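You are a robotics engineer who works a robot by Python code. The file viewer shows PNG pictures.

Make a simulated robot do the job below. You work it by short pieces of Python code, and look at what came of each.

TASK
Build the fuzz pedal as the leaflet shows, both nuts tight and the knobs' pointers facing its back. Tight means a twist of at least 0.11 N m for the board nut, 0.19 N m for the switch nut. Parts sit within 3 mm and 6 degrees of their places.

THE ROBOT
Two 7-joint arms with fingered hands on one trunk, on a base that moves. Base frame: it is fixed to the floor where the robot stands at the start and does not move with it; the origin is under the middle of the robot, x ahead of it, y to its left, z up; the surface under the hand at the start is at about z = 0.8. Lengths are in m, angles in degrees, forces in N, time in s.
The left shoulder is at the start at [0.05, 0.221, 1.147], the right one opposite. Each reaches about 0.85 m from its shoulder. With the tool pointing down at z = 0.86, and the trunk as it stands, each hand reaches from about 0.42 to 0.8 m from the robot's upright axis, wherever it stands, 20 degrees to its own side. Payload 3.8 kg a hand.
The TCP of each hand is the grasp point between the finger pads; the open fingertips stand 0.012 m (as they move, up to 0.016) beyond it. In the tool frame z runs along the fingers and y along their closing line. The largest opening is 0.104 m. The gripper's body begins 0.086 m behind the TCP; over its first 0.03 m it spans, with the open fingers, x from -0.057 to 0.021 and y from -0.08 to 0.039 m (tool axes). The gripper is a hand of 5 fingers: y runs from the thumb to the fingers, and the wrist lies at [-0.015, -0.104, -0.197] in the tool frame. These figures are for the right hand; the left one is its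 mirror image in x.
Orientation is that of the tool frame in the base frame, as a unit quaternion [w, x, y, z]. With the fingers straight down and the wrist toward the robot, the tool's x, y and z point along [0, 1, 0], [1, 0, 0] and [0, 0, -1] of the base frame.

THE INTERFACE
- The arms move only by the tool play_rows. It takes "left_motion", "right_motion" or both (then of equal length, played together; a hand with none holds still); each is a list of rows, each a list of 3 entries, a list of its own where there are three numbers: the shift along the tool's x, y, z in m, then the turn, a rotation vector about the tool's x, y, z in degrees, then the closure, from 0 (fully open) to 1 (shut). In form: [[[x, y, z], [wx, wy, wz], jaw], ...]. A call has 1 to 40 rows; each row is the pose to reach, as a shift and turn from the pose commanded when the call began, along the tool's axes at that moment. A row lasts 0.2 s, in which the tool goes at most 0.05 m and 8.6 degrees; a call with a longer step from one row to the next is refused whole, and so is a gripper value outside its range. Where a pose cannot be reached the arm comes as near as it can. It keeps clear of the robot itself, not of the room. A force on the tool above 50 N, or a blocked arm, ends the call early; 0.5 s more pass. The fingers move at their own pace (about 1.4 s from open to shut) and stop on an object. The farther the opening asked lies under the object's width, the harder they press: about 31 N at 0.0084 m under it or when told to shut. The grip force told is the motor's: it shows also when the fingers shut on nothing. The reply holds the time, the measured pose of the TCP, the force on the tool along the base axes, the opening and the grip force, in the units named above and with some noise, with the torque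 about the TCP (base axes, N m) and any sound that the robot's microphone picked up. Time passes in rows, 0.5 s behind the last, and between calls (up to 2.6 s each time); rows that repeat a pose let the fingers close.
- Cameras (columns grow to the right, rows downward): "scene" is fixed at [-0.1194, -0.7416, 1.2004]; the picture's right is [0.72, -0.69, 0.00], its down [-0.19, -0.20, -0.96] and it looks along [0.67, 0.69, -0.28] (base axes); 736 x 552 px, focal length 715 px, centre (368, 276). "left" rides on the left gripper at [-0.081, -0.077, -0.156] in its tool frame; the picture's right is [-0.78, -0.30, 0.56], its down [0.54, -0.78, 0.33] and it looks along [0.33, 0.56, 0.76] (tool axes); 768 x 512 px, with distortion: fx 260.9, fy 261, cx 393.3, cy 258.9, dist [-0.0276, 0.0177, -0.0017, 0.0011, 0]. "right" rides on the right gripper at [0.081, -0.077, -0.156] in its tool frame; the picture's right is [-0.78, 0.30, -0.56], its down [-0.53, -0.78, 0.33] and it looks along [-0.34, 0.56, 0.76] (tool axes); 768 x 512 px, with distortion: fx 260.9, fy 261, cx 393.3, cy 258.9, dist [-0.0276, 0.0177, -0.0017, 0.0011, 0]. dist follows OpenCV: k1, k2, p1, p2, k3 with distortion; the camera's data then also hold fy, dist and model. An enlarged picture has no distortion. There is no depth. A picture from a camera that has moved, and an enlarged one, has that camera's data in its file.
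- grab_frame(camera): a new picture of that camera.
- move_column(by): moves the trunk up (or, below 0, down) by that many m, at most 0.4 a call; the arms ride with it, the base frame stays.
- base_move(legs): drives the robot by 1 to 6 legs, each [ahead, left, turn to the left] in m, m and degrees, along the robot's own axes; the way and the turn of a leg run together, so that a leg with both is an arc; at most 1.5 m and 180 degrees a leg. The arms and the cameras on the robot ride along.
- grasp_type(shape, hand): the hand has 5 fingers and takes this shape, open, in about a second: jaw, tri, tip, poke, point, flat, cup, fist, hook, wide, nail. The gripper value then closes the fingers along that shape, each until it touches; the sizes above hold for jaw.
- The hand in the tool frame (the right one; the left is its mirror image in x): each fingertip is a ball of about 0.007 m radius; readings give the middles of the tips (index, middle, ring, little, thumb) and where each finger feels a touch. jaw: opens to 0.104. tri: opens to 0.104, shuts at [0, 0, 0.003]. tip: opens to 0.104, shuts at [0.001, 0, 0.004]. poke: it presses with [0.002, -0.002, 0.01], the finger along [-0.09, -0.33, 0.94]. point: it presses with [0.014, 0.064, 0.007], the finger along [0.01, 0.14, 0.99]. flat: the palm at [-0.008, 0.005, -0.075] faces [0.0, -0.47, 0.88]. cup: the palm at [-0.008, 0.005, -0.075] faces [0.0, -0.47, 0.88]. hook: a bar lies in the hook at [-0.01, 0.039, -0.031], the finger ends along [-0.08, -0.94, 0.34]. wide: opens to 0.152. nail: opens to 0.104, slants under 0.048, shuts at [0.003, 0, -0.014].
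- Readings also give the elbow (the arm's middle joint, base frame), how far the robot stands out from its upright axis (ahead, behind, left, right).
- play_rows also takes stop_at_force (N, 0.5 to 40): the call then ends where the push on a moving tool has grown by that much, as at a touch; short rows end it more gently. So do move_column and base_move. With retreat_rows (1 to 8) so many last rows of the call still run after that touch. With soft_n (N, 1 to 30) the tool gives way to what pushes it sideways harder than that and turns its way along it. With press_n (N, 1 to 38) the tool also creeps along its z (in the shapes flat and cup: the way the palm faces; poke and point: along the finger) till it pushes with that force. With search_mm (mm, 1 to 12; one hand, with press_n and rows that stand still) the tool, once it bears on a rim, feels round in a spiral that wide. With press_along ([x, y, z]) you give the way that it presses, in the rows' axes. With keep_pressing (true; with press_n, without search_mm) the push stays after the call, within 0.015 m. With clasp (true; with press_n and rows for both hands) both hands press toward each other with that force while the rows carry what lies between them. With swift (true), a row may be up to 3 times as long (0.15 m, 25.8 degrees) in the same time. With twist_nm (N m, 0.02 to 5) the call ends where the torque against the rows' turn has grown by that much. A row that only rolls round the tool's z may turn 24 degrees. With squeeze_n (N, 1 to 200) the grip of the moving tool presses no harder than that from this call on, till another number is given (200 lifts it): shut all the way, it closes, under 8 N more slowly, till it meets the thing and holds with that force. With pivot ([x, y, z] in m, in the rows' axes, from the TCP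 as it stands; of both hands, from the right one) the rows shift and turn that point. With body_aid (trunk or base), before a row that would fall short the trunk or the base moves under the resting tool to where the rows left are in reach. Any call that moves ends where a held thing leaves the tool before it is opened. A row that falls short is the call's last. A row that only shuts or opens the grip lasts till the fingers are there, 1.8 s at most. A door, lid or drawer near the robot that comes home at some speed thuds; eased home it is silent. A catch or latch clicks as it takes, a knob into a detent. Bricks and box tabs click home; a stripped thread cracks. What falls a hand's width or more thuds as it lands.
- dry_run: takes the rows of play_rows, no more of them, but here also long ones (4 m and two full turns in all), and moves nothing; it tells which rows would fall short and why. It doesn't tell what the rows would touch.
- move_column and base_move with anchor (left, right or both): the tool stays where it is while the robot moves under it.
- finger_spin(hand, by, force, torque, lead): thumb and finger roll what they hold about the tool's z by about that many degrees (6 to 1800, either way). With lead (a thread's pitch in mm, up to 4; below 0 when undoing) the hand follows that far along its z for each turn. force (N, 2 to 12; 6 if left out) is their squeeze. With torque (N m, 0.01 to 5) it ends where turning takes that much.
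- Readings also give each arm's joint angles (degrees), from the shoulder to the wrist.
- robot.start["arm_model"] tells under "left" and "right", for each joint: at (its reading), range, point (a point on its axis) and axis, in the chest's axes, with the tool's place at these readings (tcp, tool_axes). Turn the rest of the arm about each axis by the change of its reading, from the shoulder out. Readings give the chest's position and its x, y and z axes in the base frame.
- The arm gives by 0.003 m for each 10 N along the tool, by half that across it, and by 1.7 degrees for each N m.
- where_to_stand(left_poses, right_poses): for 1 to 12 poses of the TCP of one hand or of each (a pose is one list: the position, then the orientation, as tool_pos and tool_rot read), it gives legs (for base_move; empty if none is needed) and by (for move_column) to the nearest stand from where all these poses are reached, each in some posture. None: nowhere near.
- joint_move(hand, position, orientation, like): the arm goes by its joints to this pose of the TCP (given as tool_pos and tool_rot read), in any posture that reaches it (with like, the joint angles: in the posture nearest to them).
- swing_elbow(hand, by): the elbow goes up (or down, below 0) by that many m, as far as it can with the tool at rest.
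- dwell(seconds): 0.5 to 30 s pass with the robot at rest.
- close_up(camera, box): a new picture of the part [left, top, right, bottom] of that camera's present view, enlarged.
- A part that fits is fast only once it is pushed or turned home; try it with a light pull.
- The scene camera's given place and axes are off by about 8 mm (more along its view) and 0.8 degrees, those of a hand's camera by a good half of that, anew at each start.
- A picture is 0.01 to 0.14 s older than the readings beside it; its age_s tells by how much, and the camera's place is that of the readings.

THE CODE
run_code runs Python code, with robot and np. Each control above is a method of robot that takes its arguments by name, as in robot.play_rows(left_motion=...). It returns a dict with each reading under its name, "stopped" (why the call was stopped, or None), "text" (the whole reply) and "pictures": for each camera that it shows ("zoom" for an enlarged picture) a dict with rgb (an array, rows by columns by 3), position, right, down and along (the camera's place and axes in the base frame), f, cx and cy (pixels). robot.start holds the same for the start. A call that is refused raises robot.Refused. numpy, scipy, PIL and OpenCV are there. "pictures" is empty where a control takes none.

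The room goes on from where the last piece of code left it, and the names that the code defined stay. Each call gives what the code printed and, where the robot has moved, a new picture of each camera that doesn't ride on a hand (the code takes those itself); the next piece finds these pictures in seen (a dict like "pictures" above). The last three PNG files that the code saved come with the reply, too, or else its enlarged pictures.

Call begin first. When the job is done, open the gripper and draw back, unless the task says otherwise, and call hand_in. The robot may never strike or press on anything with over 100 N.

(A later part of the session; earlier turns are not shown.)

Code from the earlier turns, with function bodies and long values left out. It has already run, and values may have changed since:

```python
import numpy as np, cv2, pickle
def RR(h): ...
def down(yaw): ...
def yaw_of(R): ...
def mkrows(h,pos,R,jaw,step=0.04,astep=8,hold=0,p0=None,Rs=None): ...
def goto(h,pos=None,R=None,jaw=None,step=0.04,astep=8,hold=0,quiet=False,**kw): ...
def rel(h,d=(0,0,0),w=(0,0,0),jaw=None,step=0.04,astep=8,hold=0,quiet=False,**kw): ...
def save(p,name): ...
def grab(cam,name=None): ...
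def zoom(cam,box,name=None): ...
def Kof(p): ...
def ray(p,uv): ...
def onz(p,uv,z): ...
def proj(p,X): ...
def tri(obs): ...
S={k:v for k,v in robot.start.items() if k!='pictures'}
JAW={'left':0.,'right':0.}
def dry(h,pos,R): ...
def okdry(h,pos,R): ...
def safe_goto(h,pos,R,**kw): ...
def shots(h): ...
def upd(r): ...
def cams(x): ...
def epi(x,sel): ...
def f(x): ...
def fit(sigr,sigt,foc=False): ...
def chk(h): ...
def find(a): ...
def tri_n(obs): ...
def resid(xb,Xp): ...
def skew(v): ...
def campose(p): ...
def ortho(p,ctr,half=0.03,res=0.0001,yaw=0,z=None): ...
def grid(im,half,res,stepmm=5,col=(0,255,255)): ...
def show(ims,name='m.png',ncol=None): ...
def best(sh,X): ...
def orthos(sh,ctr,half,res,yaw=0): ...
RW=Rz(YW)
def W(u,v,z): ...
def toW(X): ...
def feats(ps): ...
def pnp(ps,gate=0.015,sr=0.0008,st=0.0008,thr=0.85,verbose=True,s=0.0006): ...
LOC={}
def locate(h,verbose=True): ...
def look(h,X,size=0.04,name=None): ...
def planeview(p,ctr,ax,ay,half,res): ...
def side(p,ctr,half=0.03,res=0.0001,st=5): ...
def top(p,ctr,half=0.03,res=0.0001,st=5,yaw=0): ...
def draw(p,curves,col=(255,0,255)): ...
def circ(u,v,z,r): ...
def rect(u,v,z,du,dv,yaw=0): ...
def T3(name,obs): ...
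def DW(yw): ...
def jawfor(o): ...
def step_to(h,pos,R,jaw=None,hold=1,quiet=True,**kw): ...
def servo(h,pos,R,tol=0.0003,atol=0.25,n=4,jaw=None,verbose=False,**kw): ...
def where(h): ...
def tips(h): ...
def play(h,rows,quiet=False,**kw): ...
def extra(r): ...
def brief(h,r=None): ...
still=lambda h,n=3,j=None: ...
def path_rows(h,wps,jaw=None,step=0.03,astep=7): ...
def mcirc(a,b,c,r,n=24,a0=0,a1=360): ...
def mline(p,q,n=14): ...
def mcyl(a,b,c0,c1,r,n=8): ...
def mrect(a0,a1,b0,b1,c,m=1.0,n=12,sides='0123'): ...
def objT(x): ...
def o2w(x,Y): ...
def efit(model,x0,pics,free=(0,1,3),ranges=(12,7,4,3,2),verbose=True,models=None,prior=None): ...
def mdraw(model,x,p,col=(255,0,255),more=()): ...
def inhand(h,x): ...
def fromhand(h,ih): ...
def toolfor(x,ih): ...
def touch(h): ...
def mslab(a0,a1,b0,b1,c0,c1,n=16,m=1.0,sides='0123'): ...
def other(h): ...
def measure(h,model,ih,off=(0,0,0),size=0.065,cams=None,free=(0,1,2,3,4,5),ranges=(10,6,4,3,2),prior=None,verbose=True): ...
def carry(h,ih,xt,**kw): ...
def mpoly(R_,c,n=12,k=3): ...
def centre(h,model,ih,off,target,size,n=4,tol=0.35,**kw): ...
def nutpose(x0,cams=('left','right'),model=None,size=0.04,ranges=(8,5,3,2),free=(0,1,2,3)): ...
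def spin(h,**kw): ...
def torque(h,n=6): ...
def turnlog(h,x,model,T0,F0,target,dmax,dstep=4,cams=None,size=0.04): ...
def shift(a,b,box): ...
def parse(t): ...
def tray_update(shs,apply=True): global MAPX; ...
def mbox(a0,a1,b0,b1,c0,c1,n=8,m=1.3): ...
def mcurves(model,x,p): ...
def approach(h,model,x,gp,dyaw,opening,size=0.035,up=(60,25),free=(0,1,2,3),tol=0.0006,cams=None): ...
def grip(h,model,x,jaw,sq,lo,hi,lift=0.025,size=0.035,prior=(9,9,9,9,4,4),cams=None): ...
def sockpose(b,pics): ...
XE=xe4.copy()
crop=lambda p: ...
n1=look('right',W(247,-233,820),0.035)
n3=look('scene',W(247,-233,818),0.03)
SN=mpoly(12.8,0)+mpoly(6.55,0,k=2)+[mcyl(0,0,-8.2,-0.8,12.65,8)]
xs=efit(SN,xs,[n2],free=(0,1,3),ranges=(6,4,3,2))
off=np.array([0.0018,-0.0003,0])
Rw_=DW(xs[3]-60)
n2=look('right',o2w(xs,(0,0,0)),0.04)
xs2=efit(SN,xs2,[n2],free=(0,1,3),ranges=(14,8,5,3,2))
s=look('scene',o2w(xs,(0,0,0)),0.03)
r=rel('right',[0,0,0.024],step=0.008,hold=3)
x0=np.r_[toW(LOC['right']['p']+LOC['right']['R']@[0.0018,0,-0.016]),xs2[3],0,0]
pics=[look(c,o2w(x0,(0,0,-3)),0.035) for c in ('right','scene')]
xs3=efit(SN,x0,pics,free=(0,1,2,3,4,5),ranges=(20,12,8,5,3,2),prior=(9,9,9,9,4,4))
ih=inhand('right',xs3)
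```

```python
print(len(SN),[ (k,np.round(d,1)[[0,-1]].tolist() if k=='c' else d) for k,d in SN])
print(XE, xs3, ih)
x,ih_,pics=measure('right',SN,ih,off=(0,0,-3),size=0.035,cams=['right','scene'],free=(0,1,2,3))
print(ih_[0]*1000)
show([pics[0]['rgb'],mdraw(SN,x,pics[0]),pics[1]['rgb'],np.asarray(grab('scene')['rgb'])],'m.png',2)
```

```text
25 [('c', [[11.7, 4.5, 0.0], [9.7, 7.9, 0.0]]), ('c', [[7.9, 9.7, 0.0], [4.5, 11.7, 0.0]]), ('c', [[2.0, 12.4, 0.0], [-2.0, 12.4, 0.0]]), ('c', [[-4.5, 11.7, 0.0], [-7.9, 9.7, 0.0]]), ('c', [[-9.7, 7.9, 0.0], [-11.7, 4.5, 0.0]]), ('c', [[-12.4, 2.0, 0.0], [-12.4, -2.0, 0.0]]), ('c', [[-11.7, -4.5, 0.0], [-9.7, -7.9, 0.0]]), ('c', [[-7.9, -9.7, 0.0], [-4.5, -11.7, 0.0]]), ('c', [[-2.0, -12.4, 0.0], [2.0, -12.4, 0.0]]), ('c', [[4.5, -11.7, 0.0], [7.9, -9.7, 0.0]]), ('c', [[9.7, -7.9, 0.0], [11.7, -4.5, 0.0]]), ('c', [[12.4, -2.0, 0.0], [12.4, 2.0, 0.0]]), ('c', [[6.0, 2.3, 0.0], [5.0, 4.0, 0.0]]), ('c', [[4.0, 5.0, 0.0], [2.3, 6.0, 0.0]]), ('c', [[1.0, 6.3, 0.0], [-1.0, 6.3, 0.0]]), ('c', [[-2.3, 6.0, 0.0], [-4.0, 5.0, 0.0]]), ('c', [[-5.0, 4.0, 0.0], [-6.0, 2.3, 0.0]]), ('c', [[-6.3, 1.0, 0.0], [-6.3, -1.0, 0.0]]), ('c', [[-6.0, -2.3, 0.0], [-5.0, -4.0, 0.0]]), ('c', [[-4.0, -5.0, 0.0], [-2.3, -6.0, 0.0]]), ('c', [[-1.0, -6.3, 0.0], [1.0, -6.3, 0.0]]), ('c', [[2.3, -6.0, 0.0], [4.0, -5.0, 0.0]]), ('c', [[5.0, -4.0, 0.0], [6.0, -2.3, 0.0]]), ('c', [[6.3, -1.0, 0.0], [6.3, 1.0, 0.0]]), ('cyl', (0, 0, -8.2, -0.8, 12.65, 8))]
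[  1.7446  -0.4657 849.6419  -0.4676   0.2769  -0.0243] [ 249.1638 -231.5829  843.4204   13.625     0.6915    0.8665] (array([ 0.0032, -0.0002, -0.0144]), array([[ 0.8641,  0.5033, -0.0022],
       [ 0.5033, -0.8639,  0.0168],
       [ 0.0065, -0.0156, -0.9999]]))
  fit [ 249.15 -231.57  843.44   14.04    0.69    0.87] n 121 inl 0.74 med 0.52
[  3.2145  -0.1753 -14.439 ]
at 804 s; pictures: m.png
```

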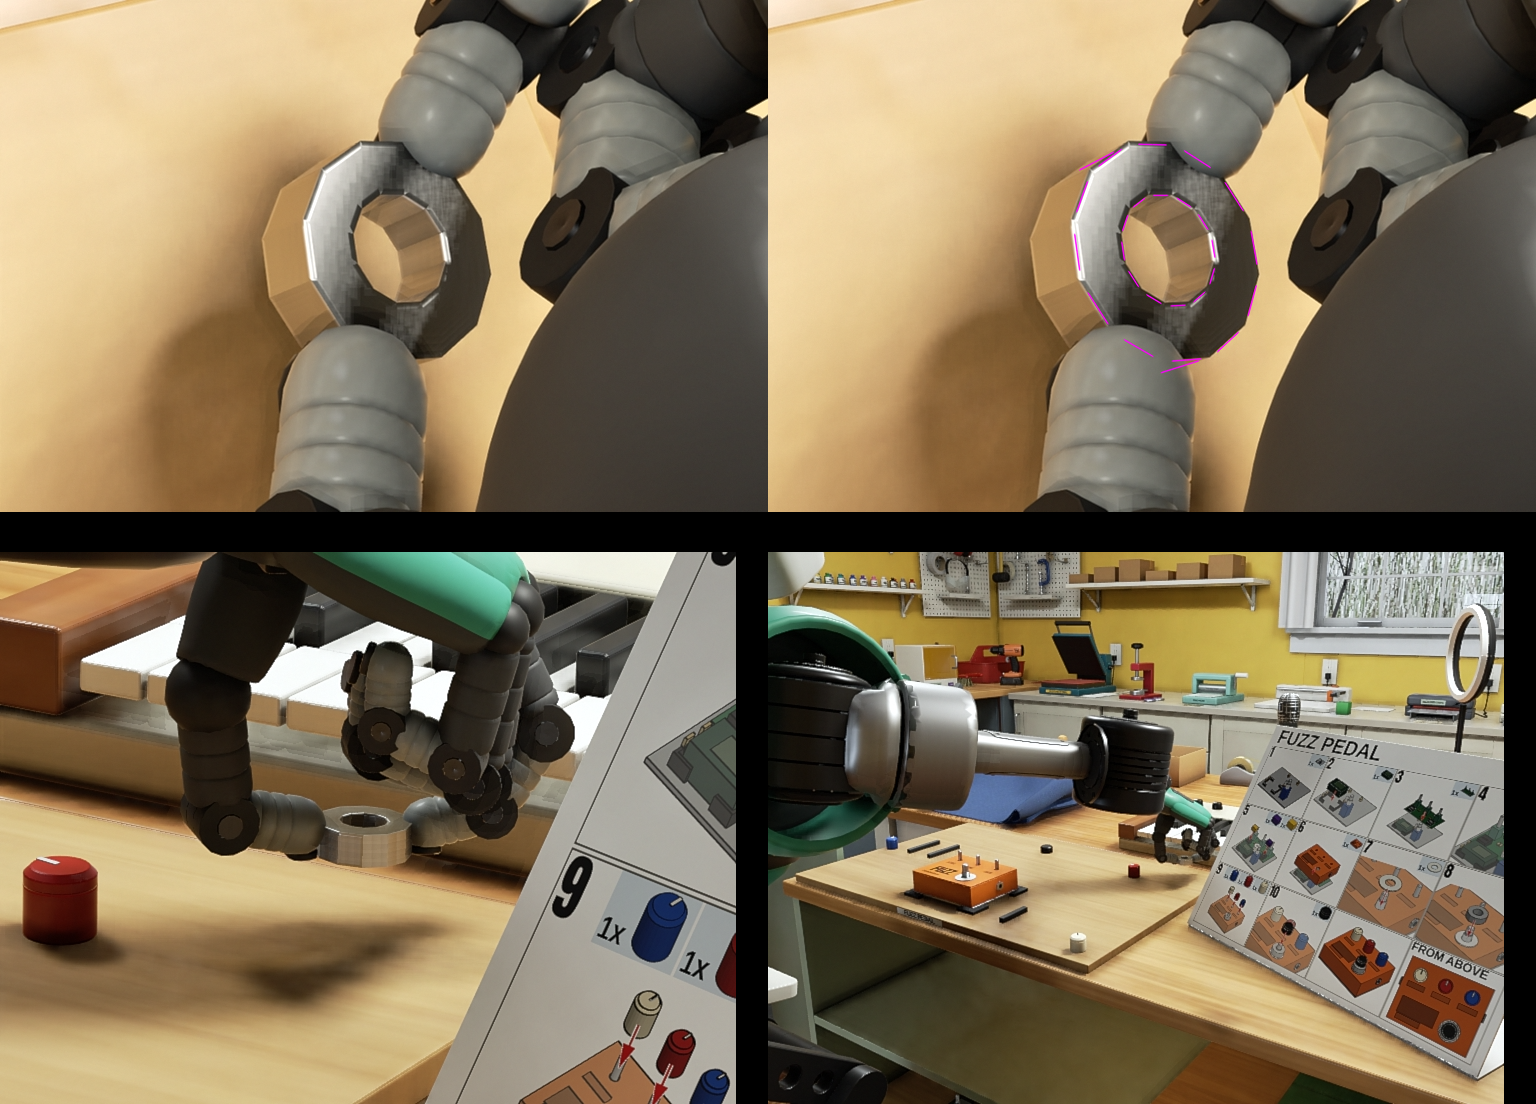

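```python
h='right'
rows=path_rows(h,[(W(246.9,-233.9,895),-46),(W(100,-130,900),-53),(W(-26.5,-30,895),-60)],step=0.014)
print(len(rows), robot.dry_run(right_motion=rows)['text'].split('\n')[0])
r=play(h,rows+[rows[-1]]*min(2,40-len(rows)))
x,ih,pics=measure('right',SN,ih,off=(0,0,-3),size=0.045,cams=['right','scene'],prior=(9,9,9,9,4,4))
print(ih[0]*1000); where(h)
show([pics[0]['rgb'],mdraw(SN,x,pics[0]),pics[1]['rgb'],mdraw(SN,x,pics[1])],'m.png',2)
```

```text
30 every row is in reach
r t 810.8 readW [-27.1 -31.  893.4] yawW -59.9 F [ 0.1  0.3 -0.1] T [-0.02, 0.03, 0.02] open 0.0203 grip 4.9
  fit [-24.42 -27.71 909.86  -0.42   0.69   1.33] n 119 inl 0.81 med 0.38
[  3.1083  -0.0356 -14.2575]
r W [-27.1  -29.29 895.6 ] yawW -59.94 tilt [-0.02  0.02] read [-27.1 -31.  893.4] F [ 0.1  0.3 -0.1] open 0.0203 grip 4.9
at 811 s; pictures: scene, m.png
```

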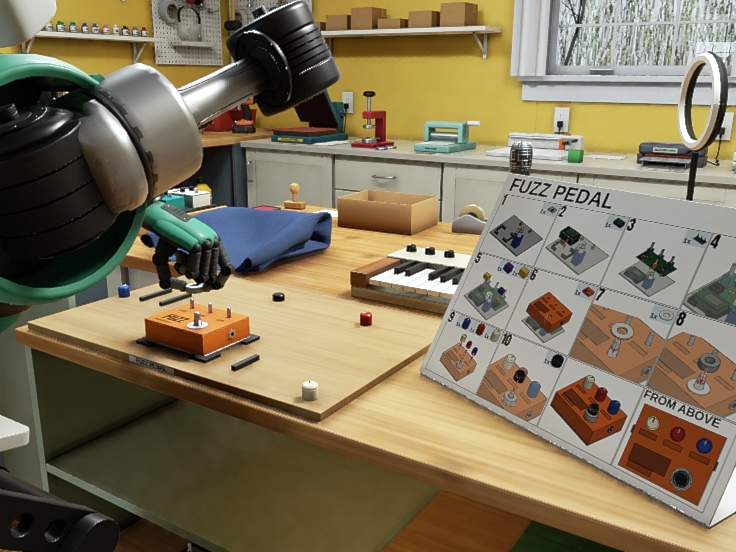

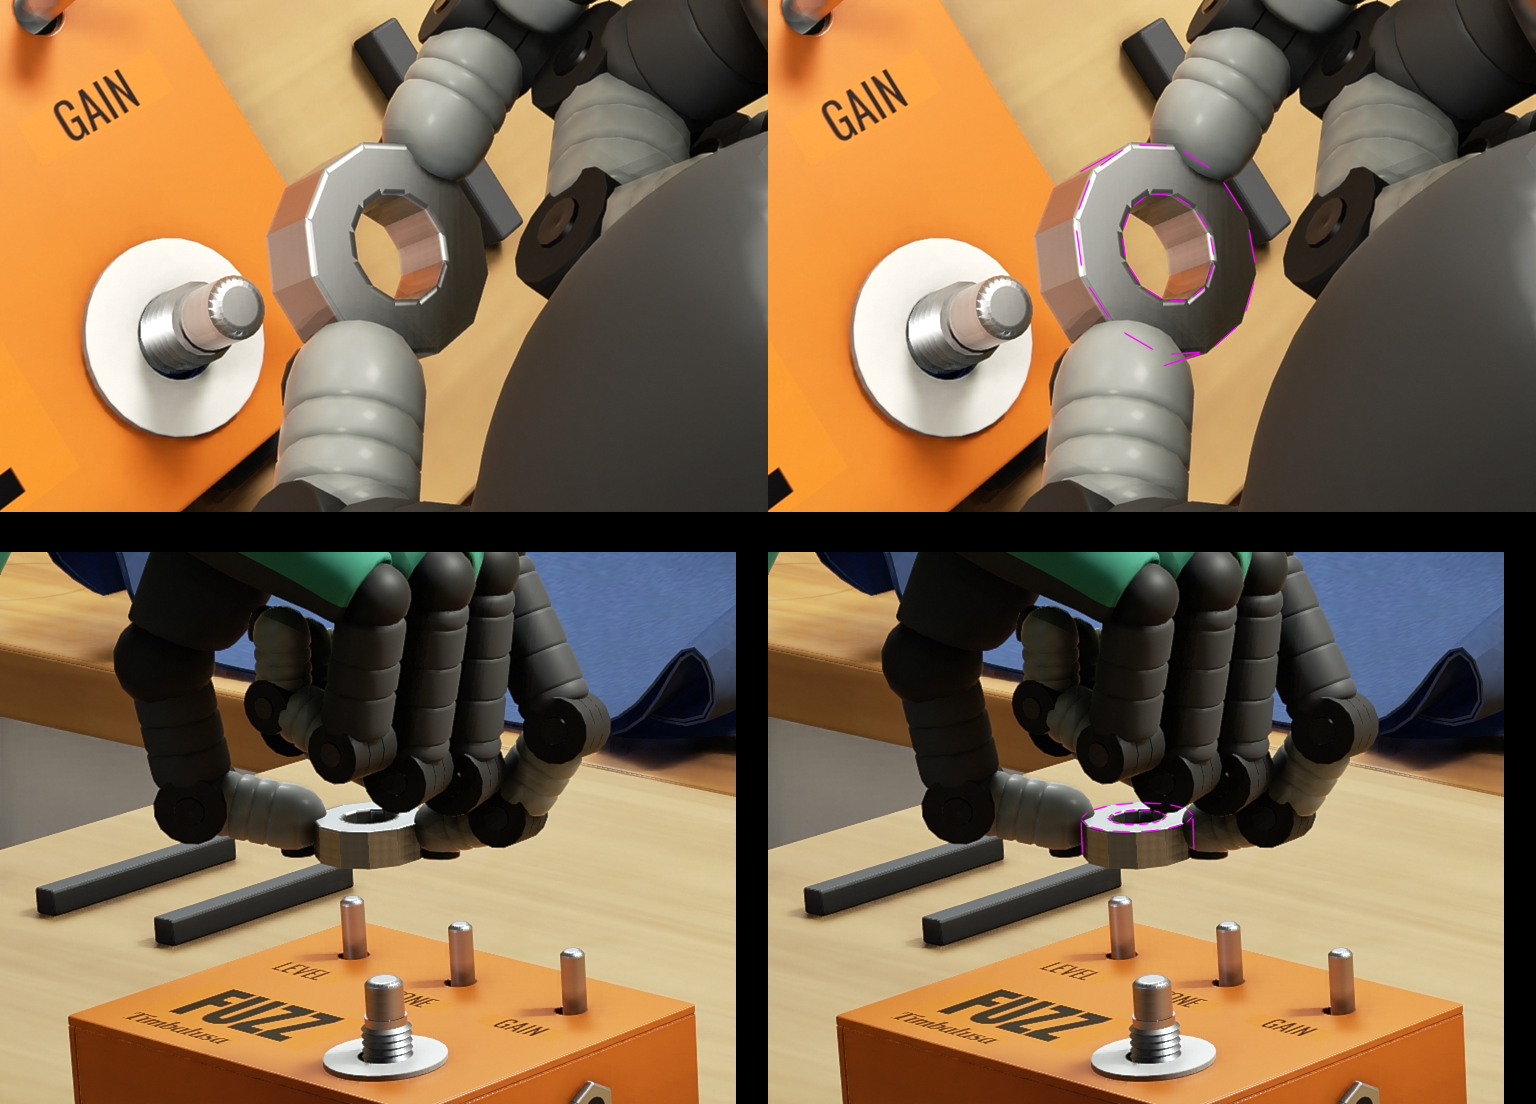

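```python
PL=[mcyl(0,0,-9,-1.5,4.5,10)]
xp=efit(PL,[-24.3,-28.55,869.8,0,0,0],pics,free=(0,1),ranges=(6,4,3,2))
im0=[mdraw(PL,xp,pics[0]),mdraw(PL,xp,pics[1])]
e=np.array([xp[0],xp[1],883])-x[:3]
rel(h,RW@e/1000,step=0.004,hold=3,stop_at_force=2.5)
x,ih,pics=centre(h,SN,ih,(0,0,-4),(xp[0],xp[1],878),0.035,n=3,tol=0.3,cams=['right','scene'],prior=(9,9,9,9,2,2))
xp2=efit(PL,xp,pics[1:],free=(0,1),ranges=(6,4,3,2),prior=(1,1,1,1,1,1))
show(im0+[mdraw(SN,x,pics[0]),mdraw(SN,x,pics[1])],'m.png',2)
```

```text
fit [-24.13 -28.94 869.8    0.     0.     0.  ] n 39 inl 0.87 med 0.46
r t 813.0 readW [-25.6 -31.9 868.6] yawW -59.9 F [ 0.2 -0.1 -0.6] T [-0.03, -0.01, 0.0] open 0.0198 grip 5.2
  fit [-23.85 -27.91 883.48   0.04  -0.76   0.31] n 117 inl 0.87 med 0.34
   err [-0.25 -0.98 -1.48]
  fit [-24.7  -29.03 881.95   0.95  -1.73   1.23] n 119 inl 0.76 med 0.46
   err [0.66 0.21 0.05]
  fit [-23.63 -28.78 882.36   1.3    0.19   2.3 ] n 111 inl 0.69 med 0.62
   err [-0.34 -0.17 -0.36]
  fit [-24.74 -28.79 881.72   0.75   0.66   3.43] n 118 inl 0.75 med 0.52
   err [ 0.86 -0.19  0.28]
  fit [-24.06 -28.86 869.8    0.     0.     0.  ] n 22 inl 0.91 med 0.47
at 816 s; pictures: scene, m.png
```

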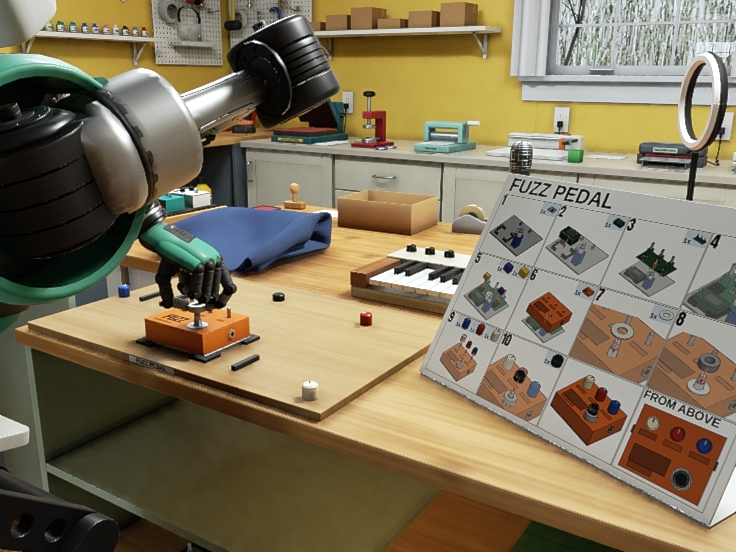

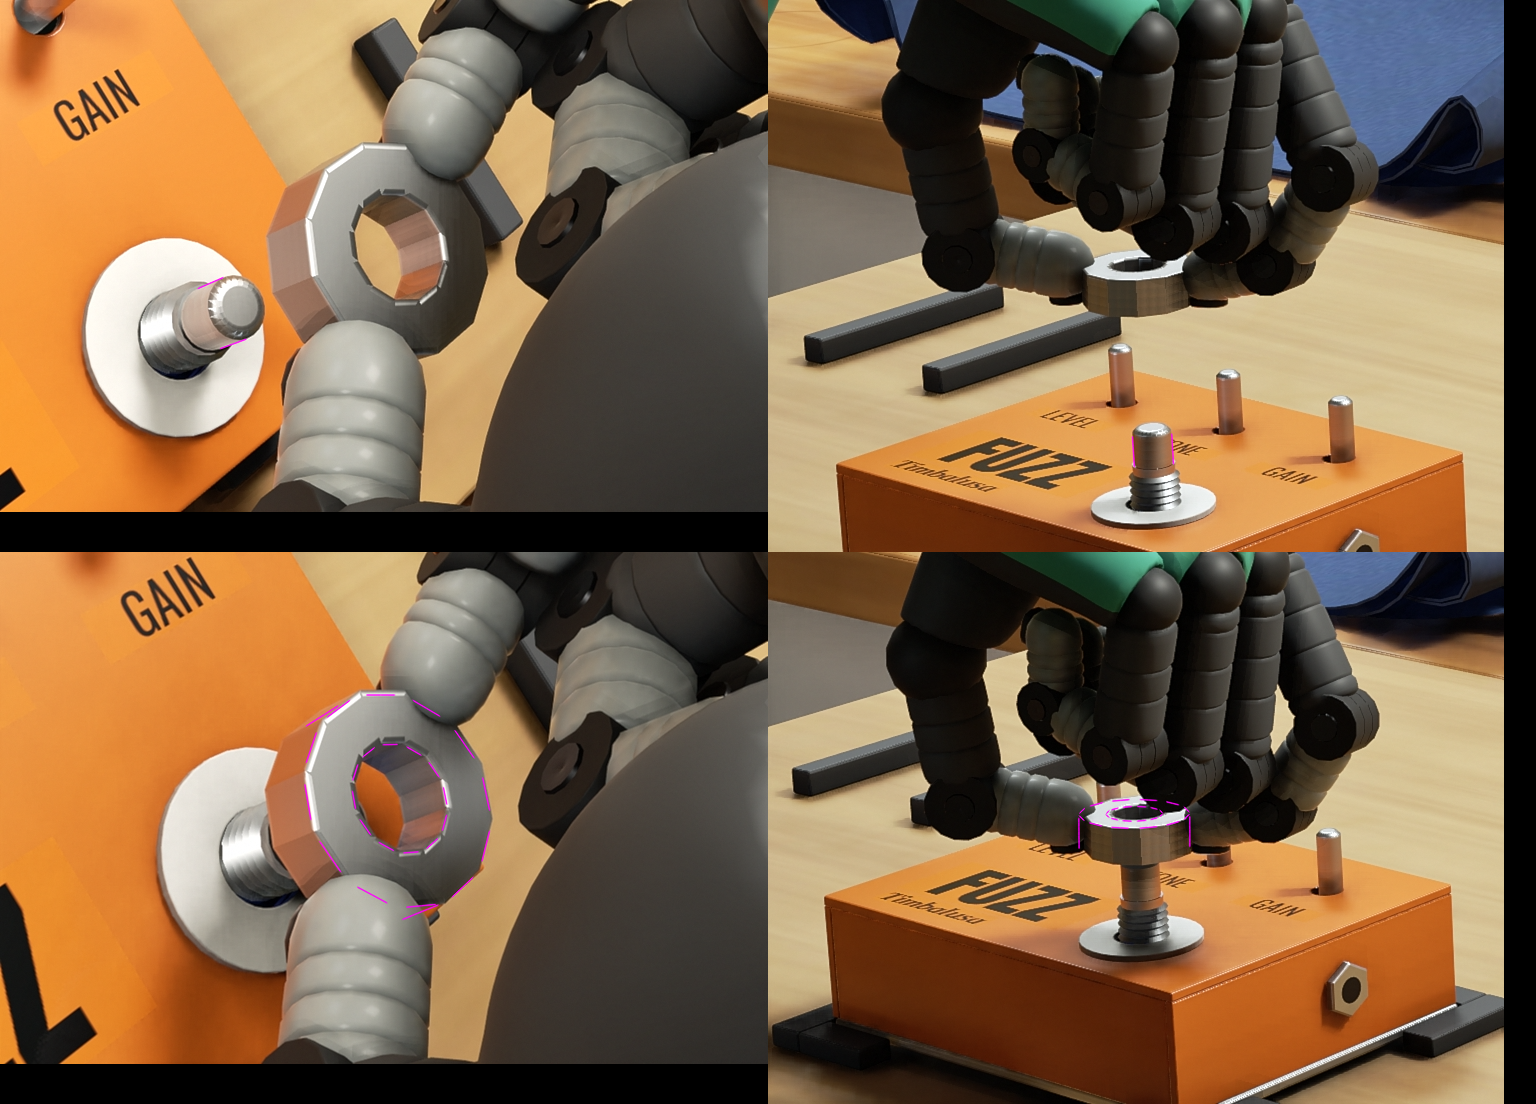

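```python
r=rel(h,RW@np.array([0.4,0,-10])/1000,step=0.002,hold=3,stop_at_force=2.0)
x,ih,pics=measure(h,SN,ih,(0,0,-4),0.035,cams=['right','scene'],prior=(9,9,9,9,1,1))
print(ih[0]*1000); tips(h)
show([pics[0]['rgb'],pics[1]['rgb'],mdraw(SN,x,pics[0]),mdraw(SN,x,pics[1])],'m.png',2)
```

```text
r t 818.0 readW [-26.4 -31.2 856.9] yawW -59.9 F [ 0.  -0.3 -0.8] T [0.02, 0.01, 0.0] open 0.0201 grip 4.1
  fit [-23.63 -28.76 871.75  -1.56   0.11   2.45] n 117 inl 0.77 med 0.42
[  3.3269  -0.5267 -13.7823]
  index [-15.2 -43.9 871.1] middle [-33.7 -33.1 915.3] thumb [-33.2 -12.7 872.5] mid [-24.2 -28.3 871.8] {'right_touch': [[0.0018, 0.0115, -0.0114], None, None, None, [0.0023, -0.0132, -0.0141]]}
at 818 s; pictures: scene, m.png
```

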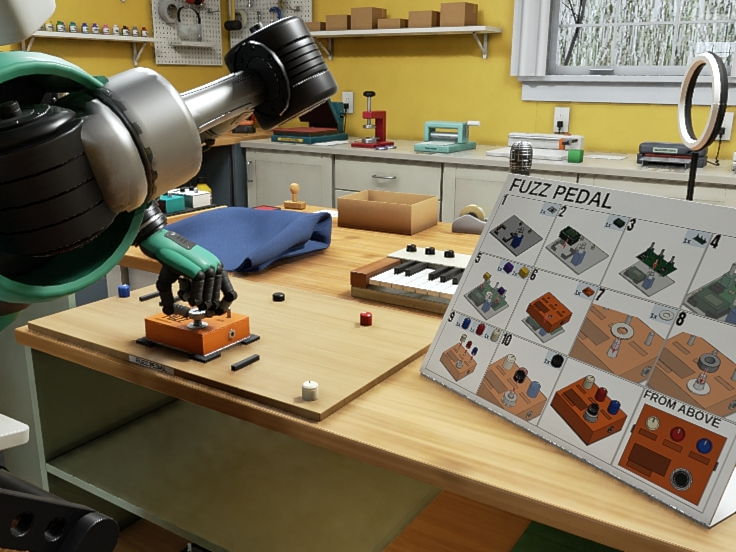

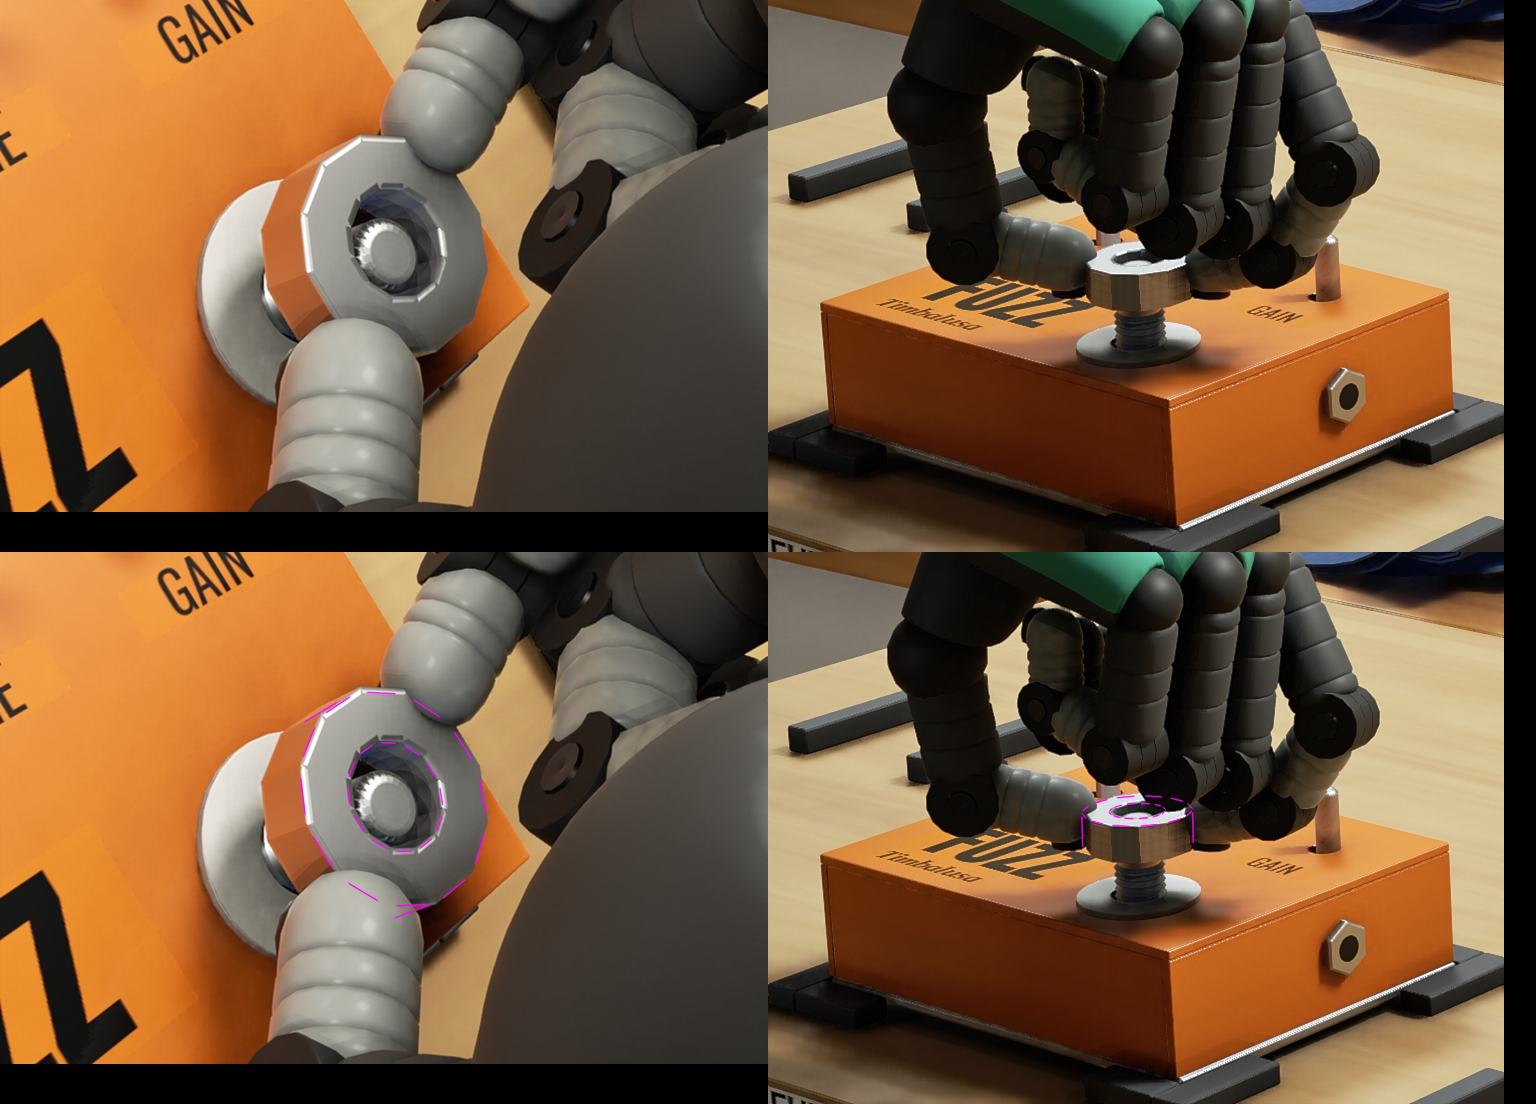

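```python
r=rel(h,RW@np.array([-0.2,-0.1,-5])/1000,step=0.001,hold=3,stop_at_force=2.0)
x,ih,pics=measure(h,SN,ih,(0,0,-4),0.035,cams=['right','scene'],prior=(9,9,9,9,1,1))
print(ih[0]*1000); tips(h); print(torque(h,3))
show([pics[0]['rgb'],pics[1]['rgb'],mdraw(SN,x,pics[0]),mdraw(SN,x,pics[1])],'m.png',2)
```

```text
r t 819.7 readW [-26.  -32.7 855.3] yawW -59.9 F [-0.4 -0.  -0.3] T [-0.03, -0.01, 0.04] open 0.0201 grip 5.0
   > stopped in row 6 (right hand): the force on the tool changed by as much as was asked; the commanded pose now lies on the row's line, as far along as the tool got
  fit [-22.91 -29.11 869.73  -1.29  -0.33   1.64] n 110 inl 0.76 med 0.41
[  3.7197  -0.7768 -14.4962]
  index [-14.7 -44.7 868.3] middle [-33.3 -33.8 912.5] thumb [-32.7 -13.5 869.7] mid [-23.7 -29.1 869. ] {'right_touch': [[0.0014, 0.0118, -0.0123], None, None, None, [0.0021, -0.0142, -0.0142]]}
(array([-0.009 ,  0.0194,  0.0033]), array([-0.0692,  0.3634, -0.1133]))
at 821 s; pictures: scene, m.png
```

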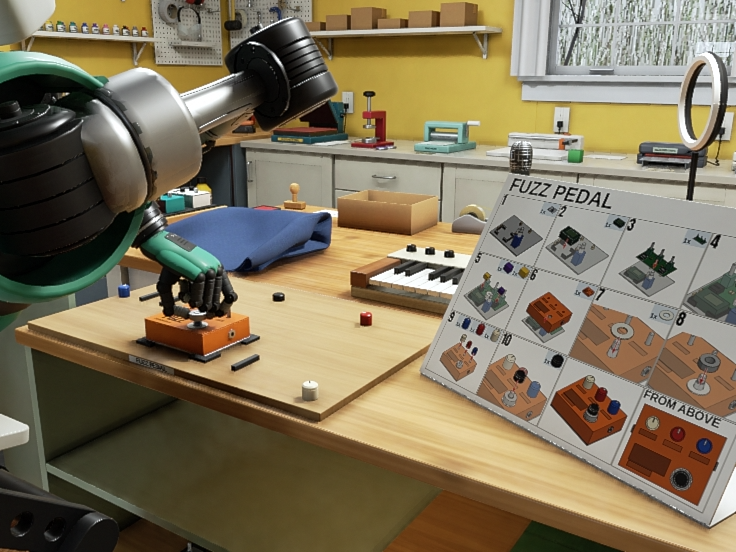

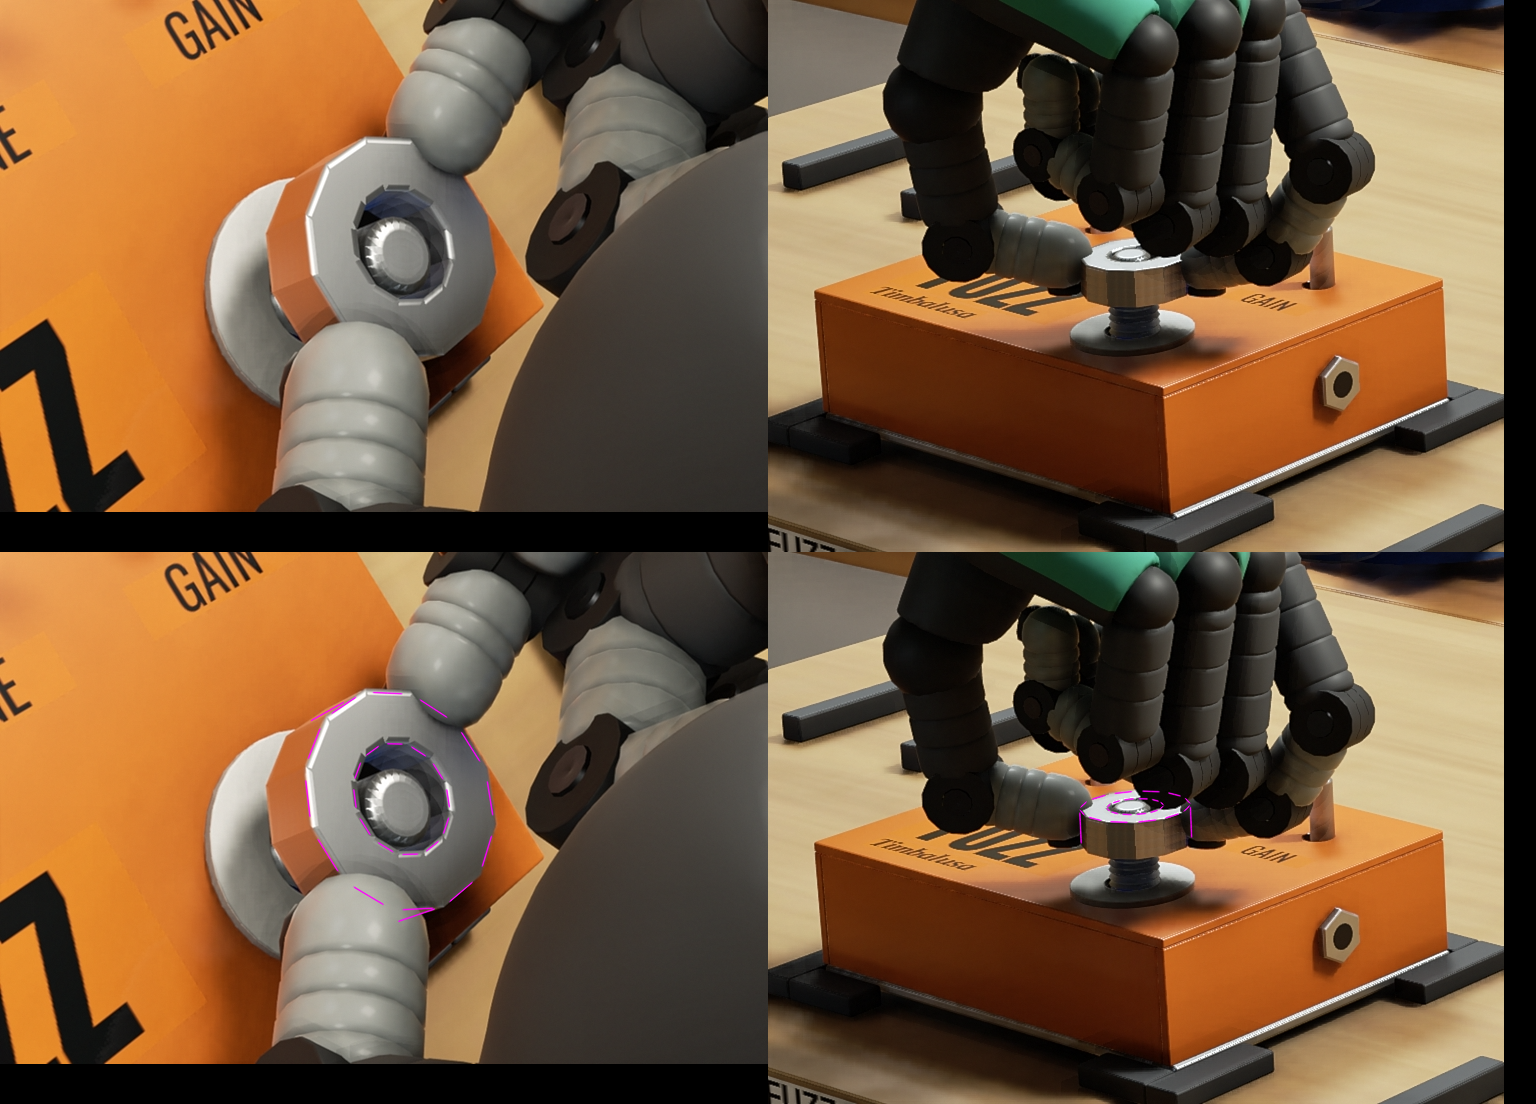

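```python
r=rel(h,RW@np.array([-1.2,0.3,0.3])/1000,step=0.0007,hold=3,stop_at_force=2.5)
x,ih,pics=measure(h,SN,ih,(0,0,-4),0.035,cams=['right','scene'],prior=(9,9,9,9,1,1))
e=np.array([-24.15,-28.8])-x[:2]; print(e)
r=rel(h,RW@np.array([*(np.clip(e,-0.6,0.6)*0.7),-3.5])/1000,step=0.0007,hold=3,stop_at_force=2.0)
x,ih,pics=measure(h,SN,ih,(0,0,-4),0.035,cams=['right','scene'],prior=(9,9,9,9,1,1))
print(ih[0]*1000); tips(h); print(torque(h,3))
show([pics[0]['rgb'],pics[1]['rgb'],mdraw(SN,x,pics[0]),mdraw(SN,x,pics[1])],'m.png',2)
```

```text
r t 822.4 readW [-28.  -33.4 853.9] yawW -59.9 F [-0.3  0.4 -0.1] T [0.03, -0.01, 0.02] open 0.0204 grip 5.0
  fit [-25.29 -29.64 870.41  -0.21   0.13   3.33] n 119 inl 0.71 med 0.48
[1.1424 0.836 ]
r t 824.4 readW [-27.3 -31.5 850.4] yawW -59.9 F [ 0.4  1.2 -0.3] T [0.01, 0.04, 0.0] open 0.0204 grip 5.0
  fit [-24.61 -28.89 866.23   0.38   1.     1.98] n 109 inl 0.72 med 0.51
[  3.5198  -0.3139 -14.1965]
  index [-16.5 -44.  865.1] middle [-35.  -33.1 909.3] thumb [-35.1 -13.4 866.9] mid [-25.8 -28.7 866. ] {'right_touch': [[0.0019, 0.012, -0.0123], None, None, None, [0.0022, -0.0127, -0.0132]]}
(array([-0.0258, -0.0074, -0.0067]), array([ 0.4195,  0.8344, -0.6433]))
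at 826 s; pictures: scene, m.png
```

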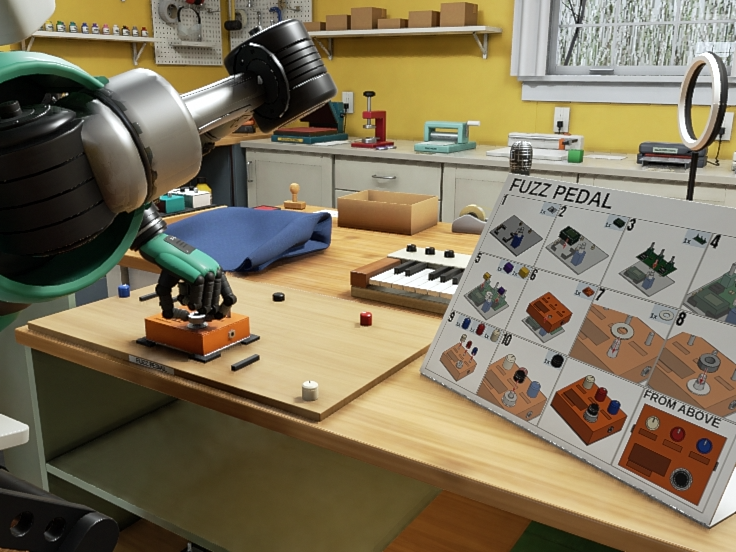

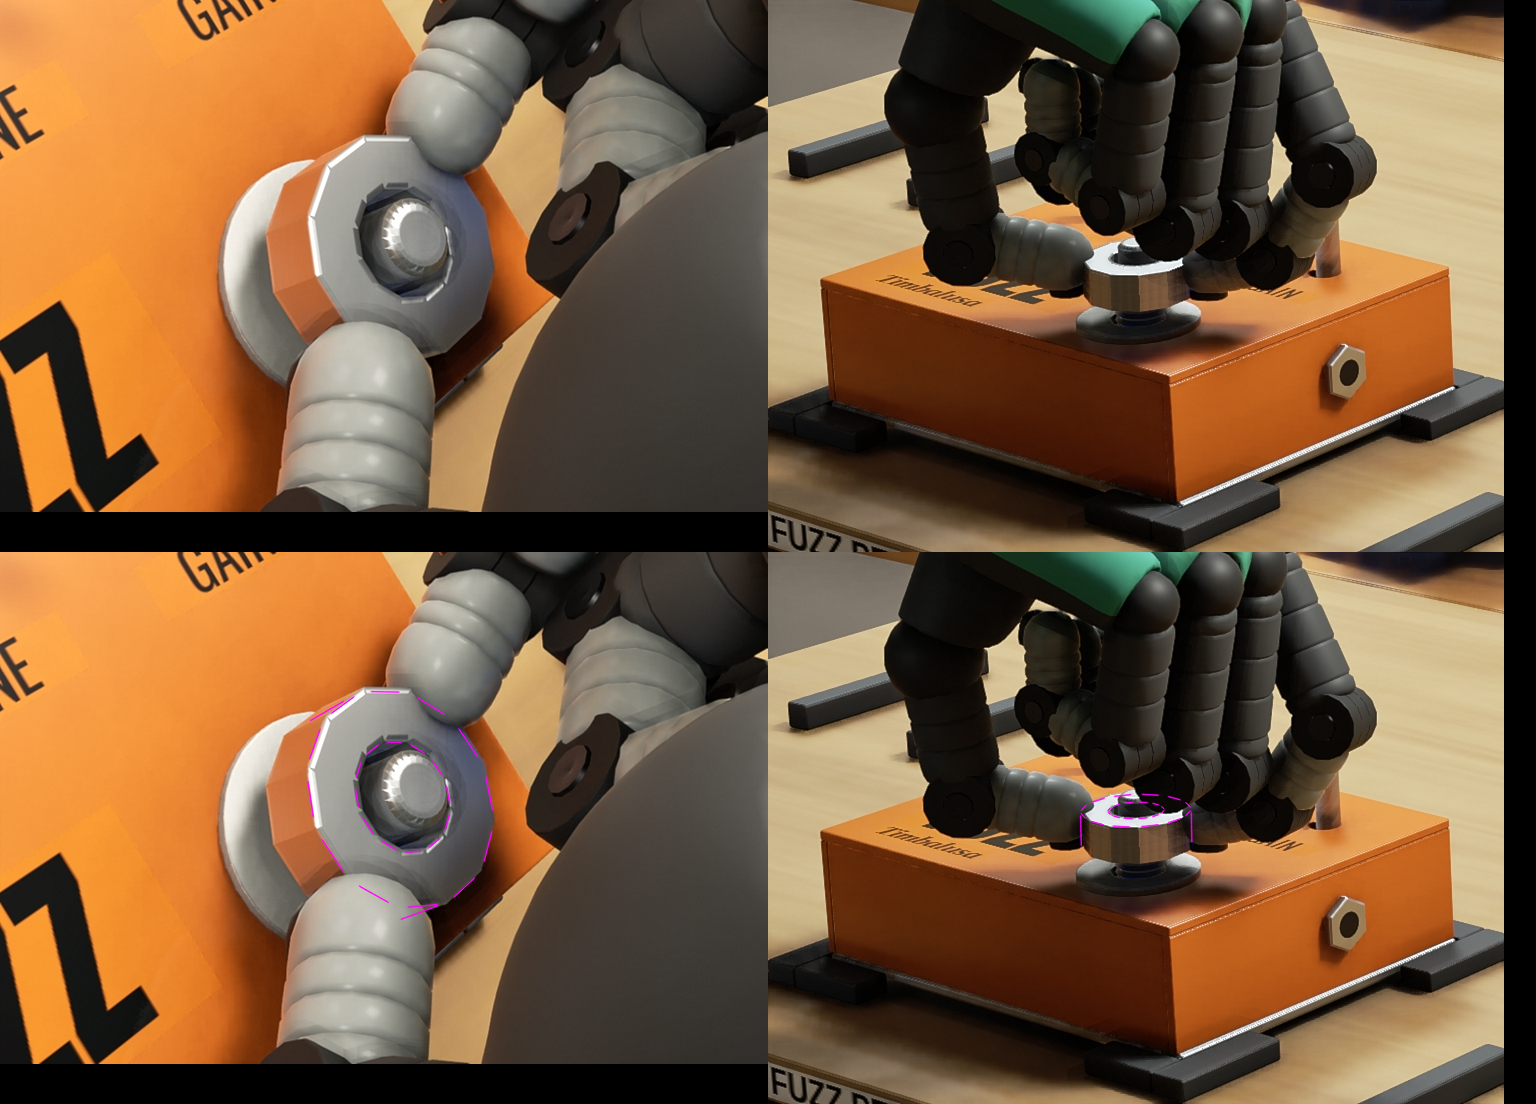

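```python
r=rel(h,RW@np.array([0.3,0.3,-4])/1000,step=0.0007,hold=3,stop_at_force=2.0)
x,ih,pics=measure(h,SN,ih,(0,0,-4),0.035,cams=['right','scene'],prior=(9,9,9,9,1,1))
print(ih[0]*1000); tips(h); print(torque(h,3))
show([pics[0]['rgb'],pics[1]['rgb'],mdraw(SN,x,pics[0]),mdraw(SN,x,pics[1])],'m.png',2)
```

```text
r t 827.5 readW [-26.8 -31.8 849.5] yawW -59.9 F [ 0.9  0.8 -1.5] T [0.0, -0.02, 0.01] open 0.0205 grip 5.3
   > stopped in row 5 (right hand): the force on the tool changed by as much as was asked; the commanded pose now lies on the row's line, as far along as the tool got
  fit [-24.41 -28.97 865.11   0.08   0.41   1.06] n 112 inl 0.83 med 0.51
[  3.4483  -0.0219 -14.5563]
  index [-16.4 -43.7 863.7] middle [-34.9 -32.9 907.9] thumb [-35.  -13.2 865.5] mid [-25.7 -28.5 864.6] {'right_touch': [[0.0021, 0.0119, -0.0121], None, None, None, [0.0017, -0.0131, -0.0139]]}
(array([-0.0081, -0.0049,  0.0233]), array([ 0.623 ,  1.0215, -0.7633]))
at 829 s; pictures: scene, m.png
```

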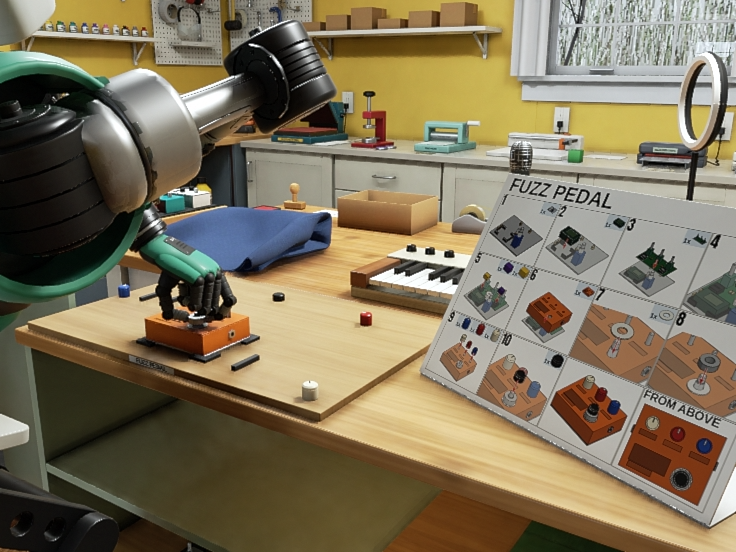

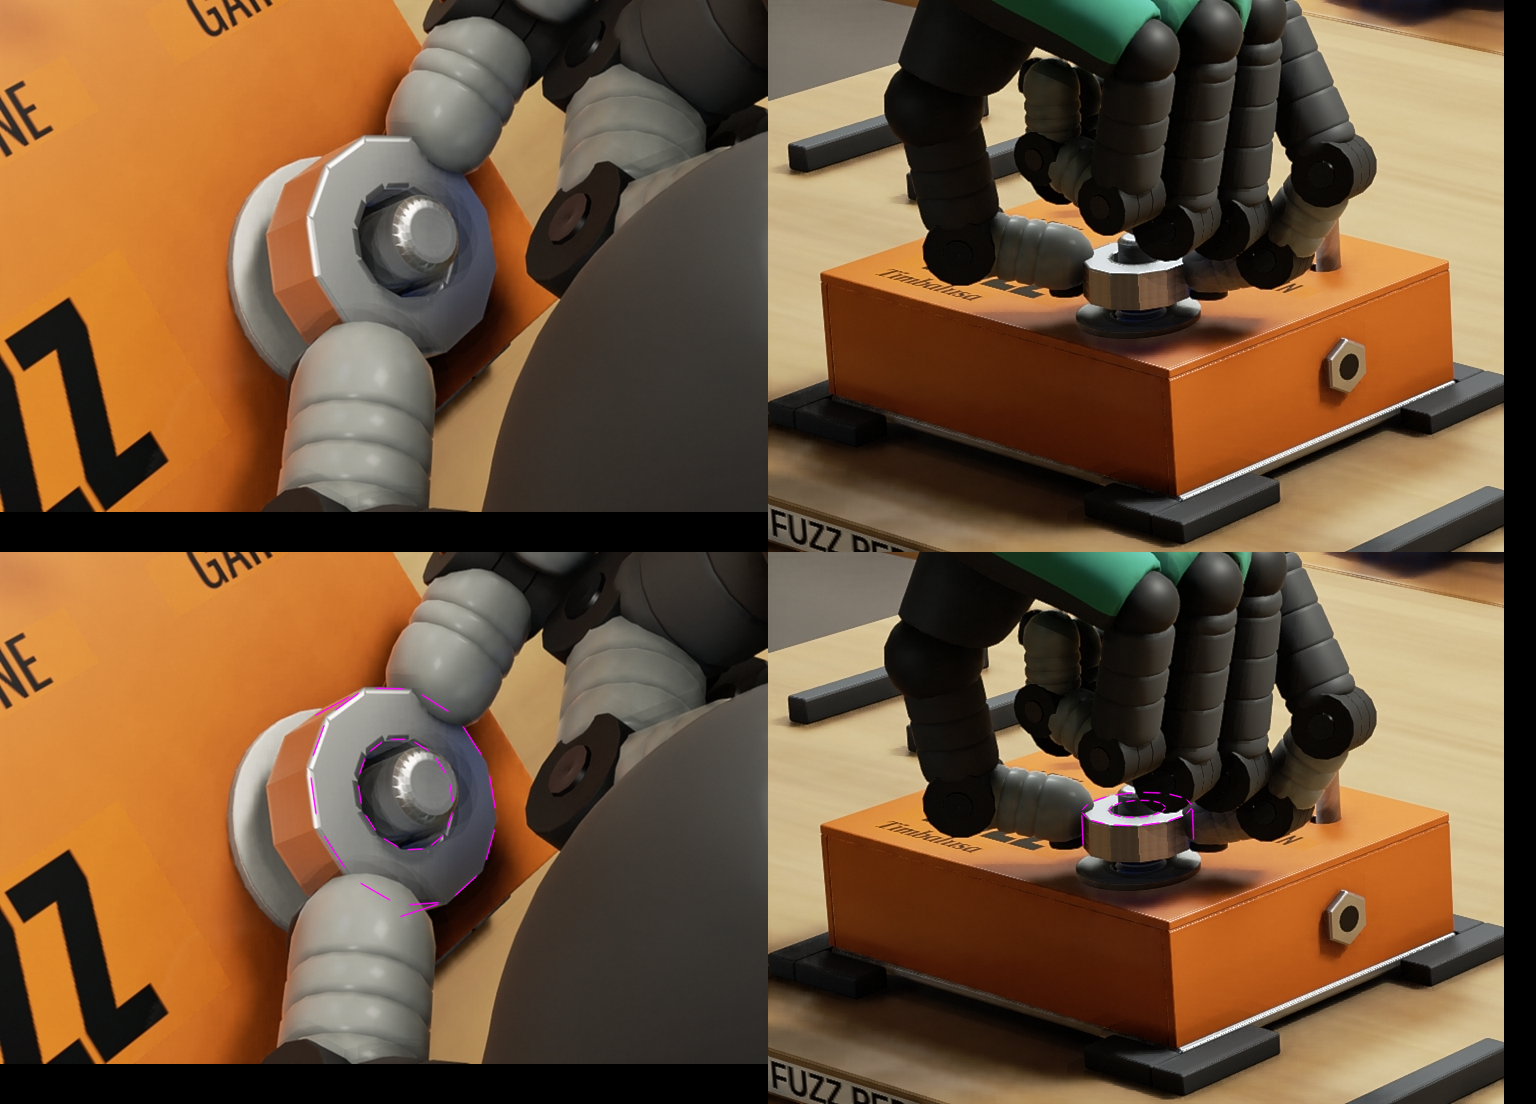

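```python
Rs=RR(h); d=lambda v:(Rs.T@RW@np.array(v)/1000).tolist()
j=jawfor(31)
rows=[[d([0.3,0.3,0.5]),[0,0,0],jawfor(22)],[d([0.3,0.3,1.2]),[0,0,0],jawfor(27)],[d([0.3,0.3,2.5]),[0,0,0],j],[d([0.3,0.3,3]),[0,0,0],j],[d([0.3,0.3,3]),[0,0,0],j]]
r=play(h,rows); locate(h,verbose=False); tips(h)
p0=look(h,W(-24.2,-28.8,861),0.035); s0=look('scene',W(-24.2,-28.8,861),0.035)
show([p0['rgb'],s0['rgb']],'m.png',2)
```

```text
r t 831.0 readW [-26.2 -31.2 851.9] yawW -59.9 F [0.3 0.4 0. ] T [0.0, 0.02, -0.05] open 0.0304 grip 0.0
  index [-13.4 -49.  867.5] middle [-37.2 -30.6 901. ] thumb [-36.9  -8.7 868.4] mid [-25.2 -28.8 867.9] {}
at 831 s; pictures: scene, m.png
```

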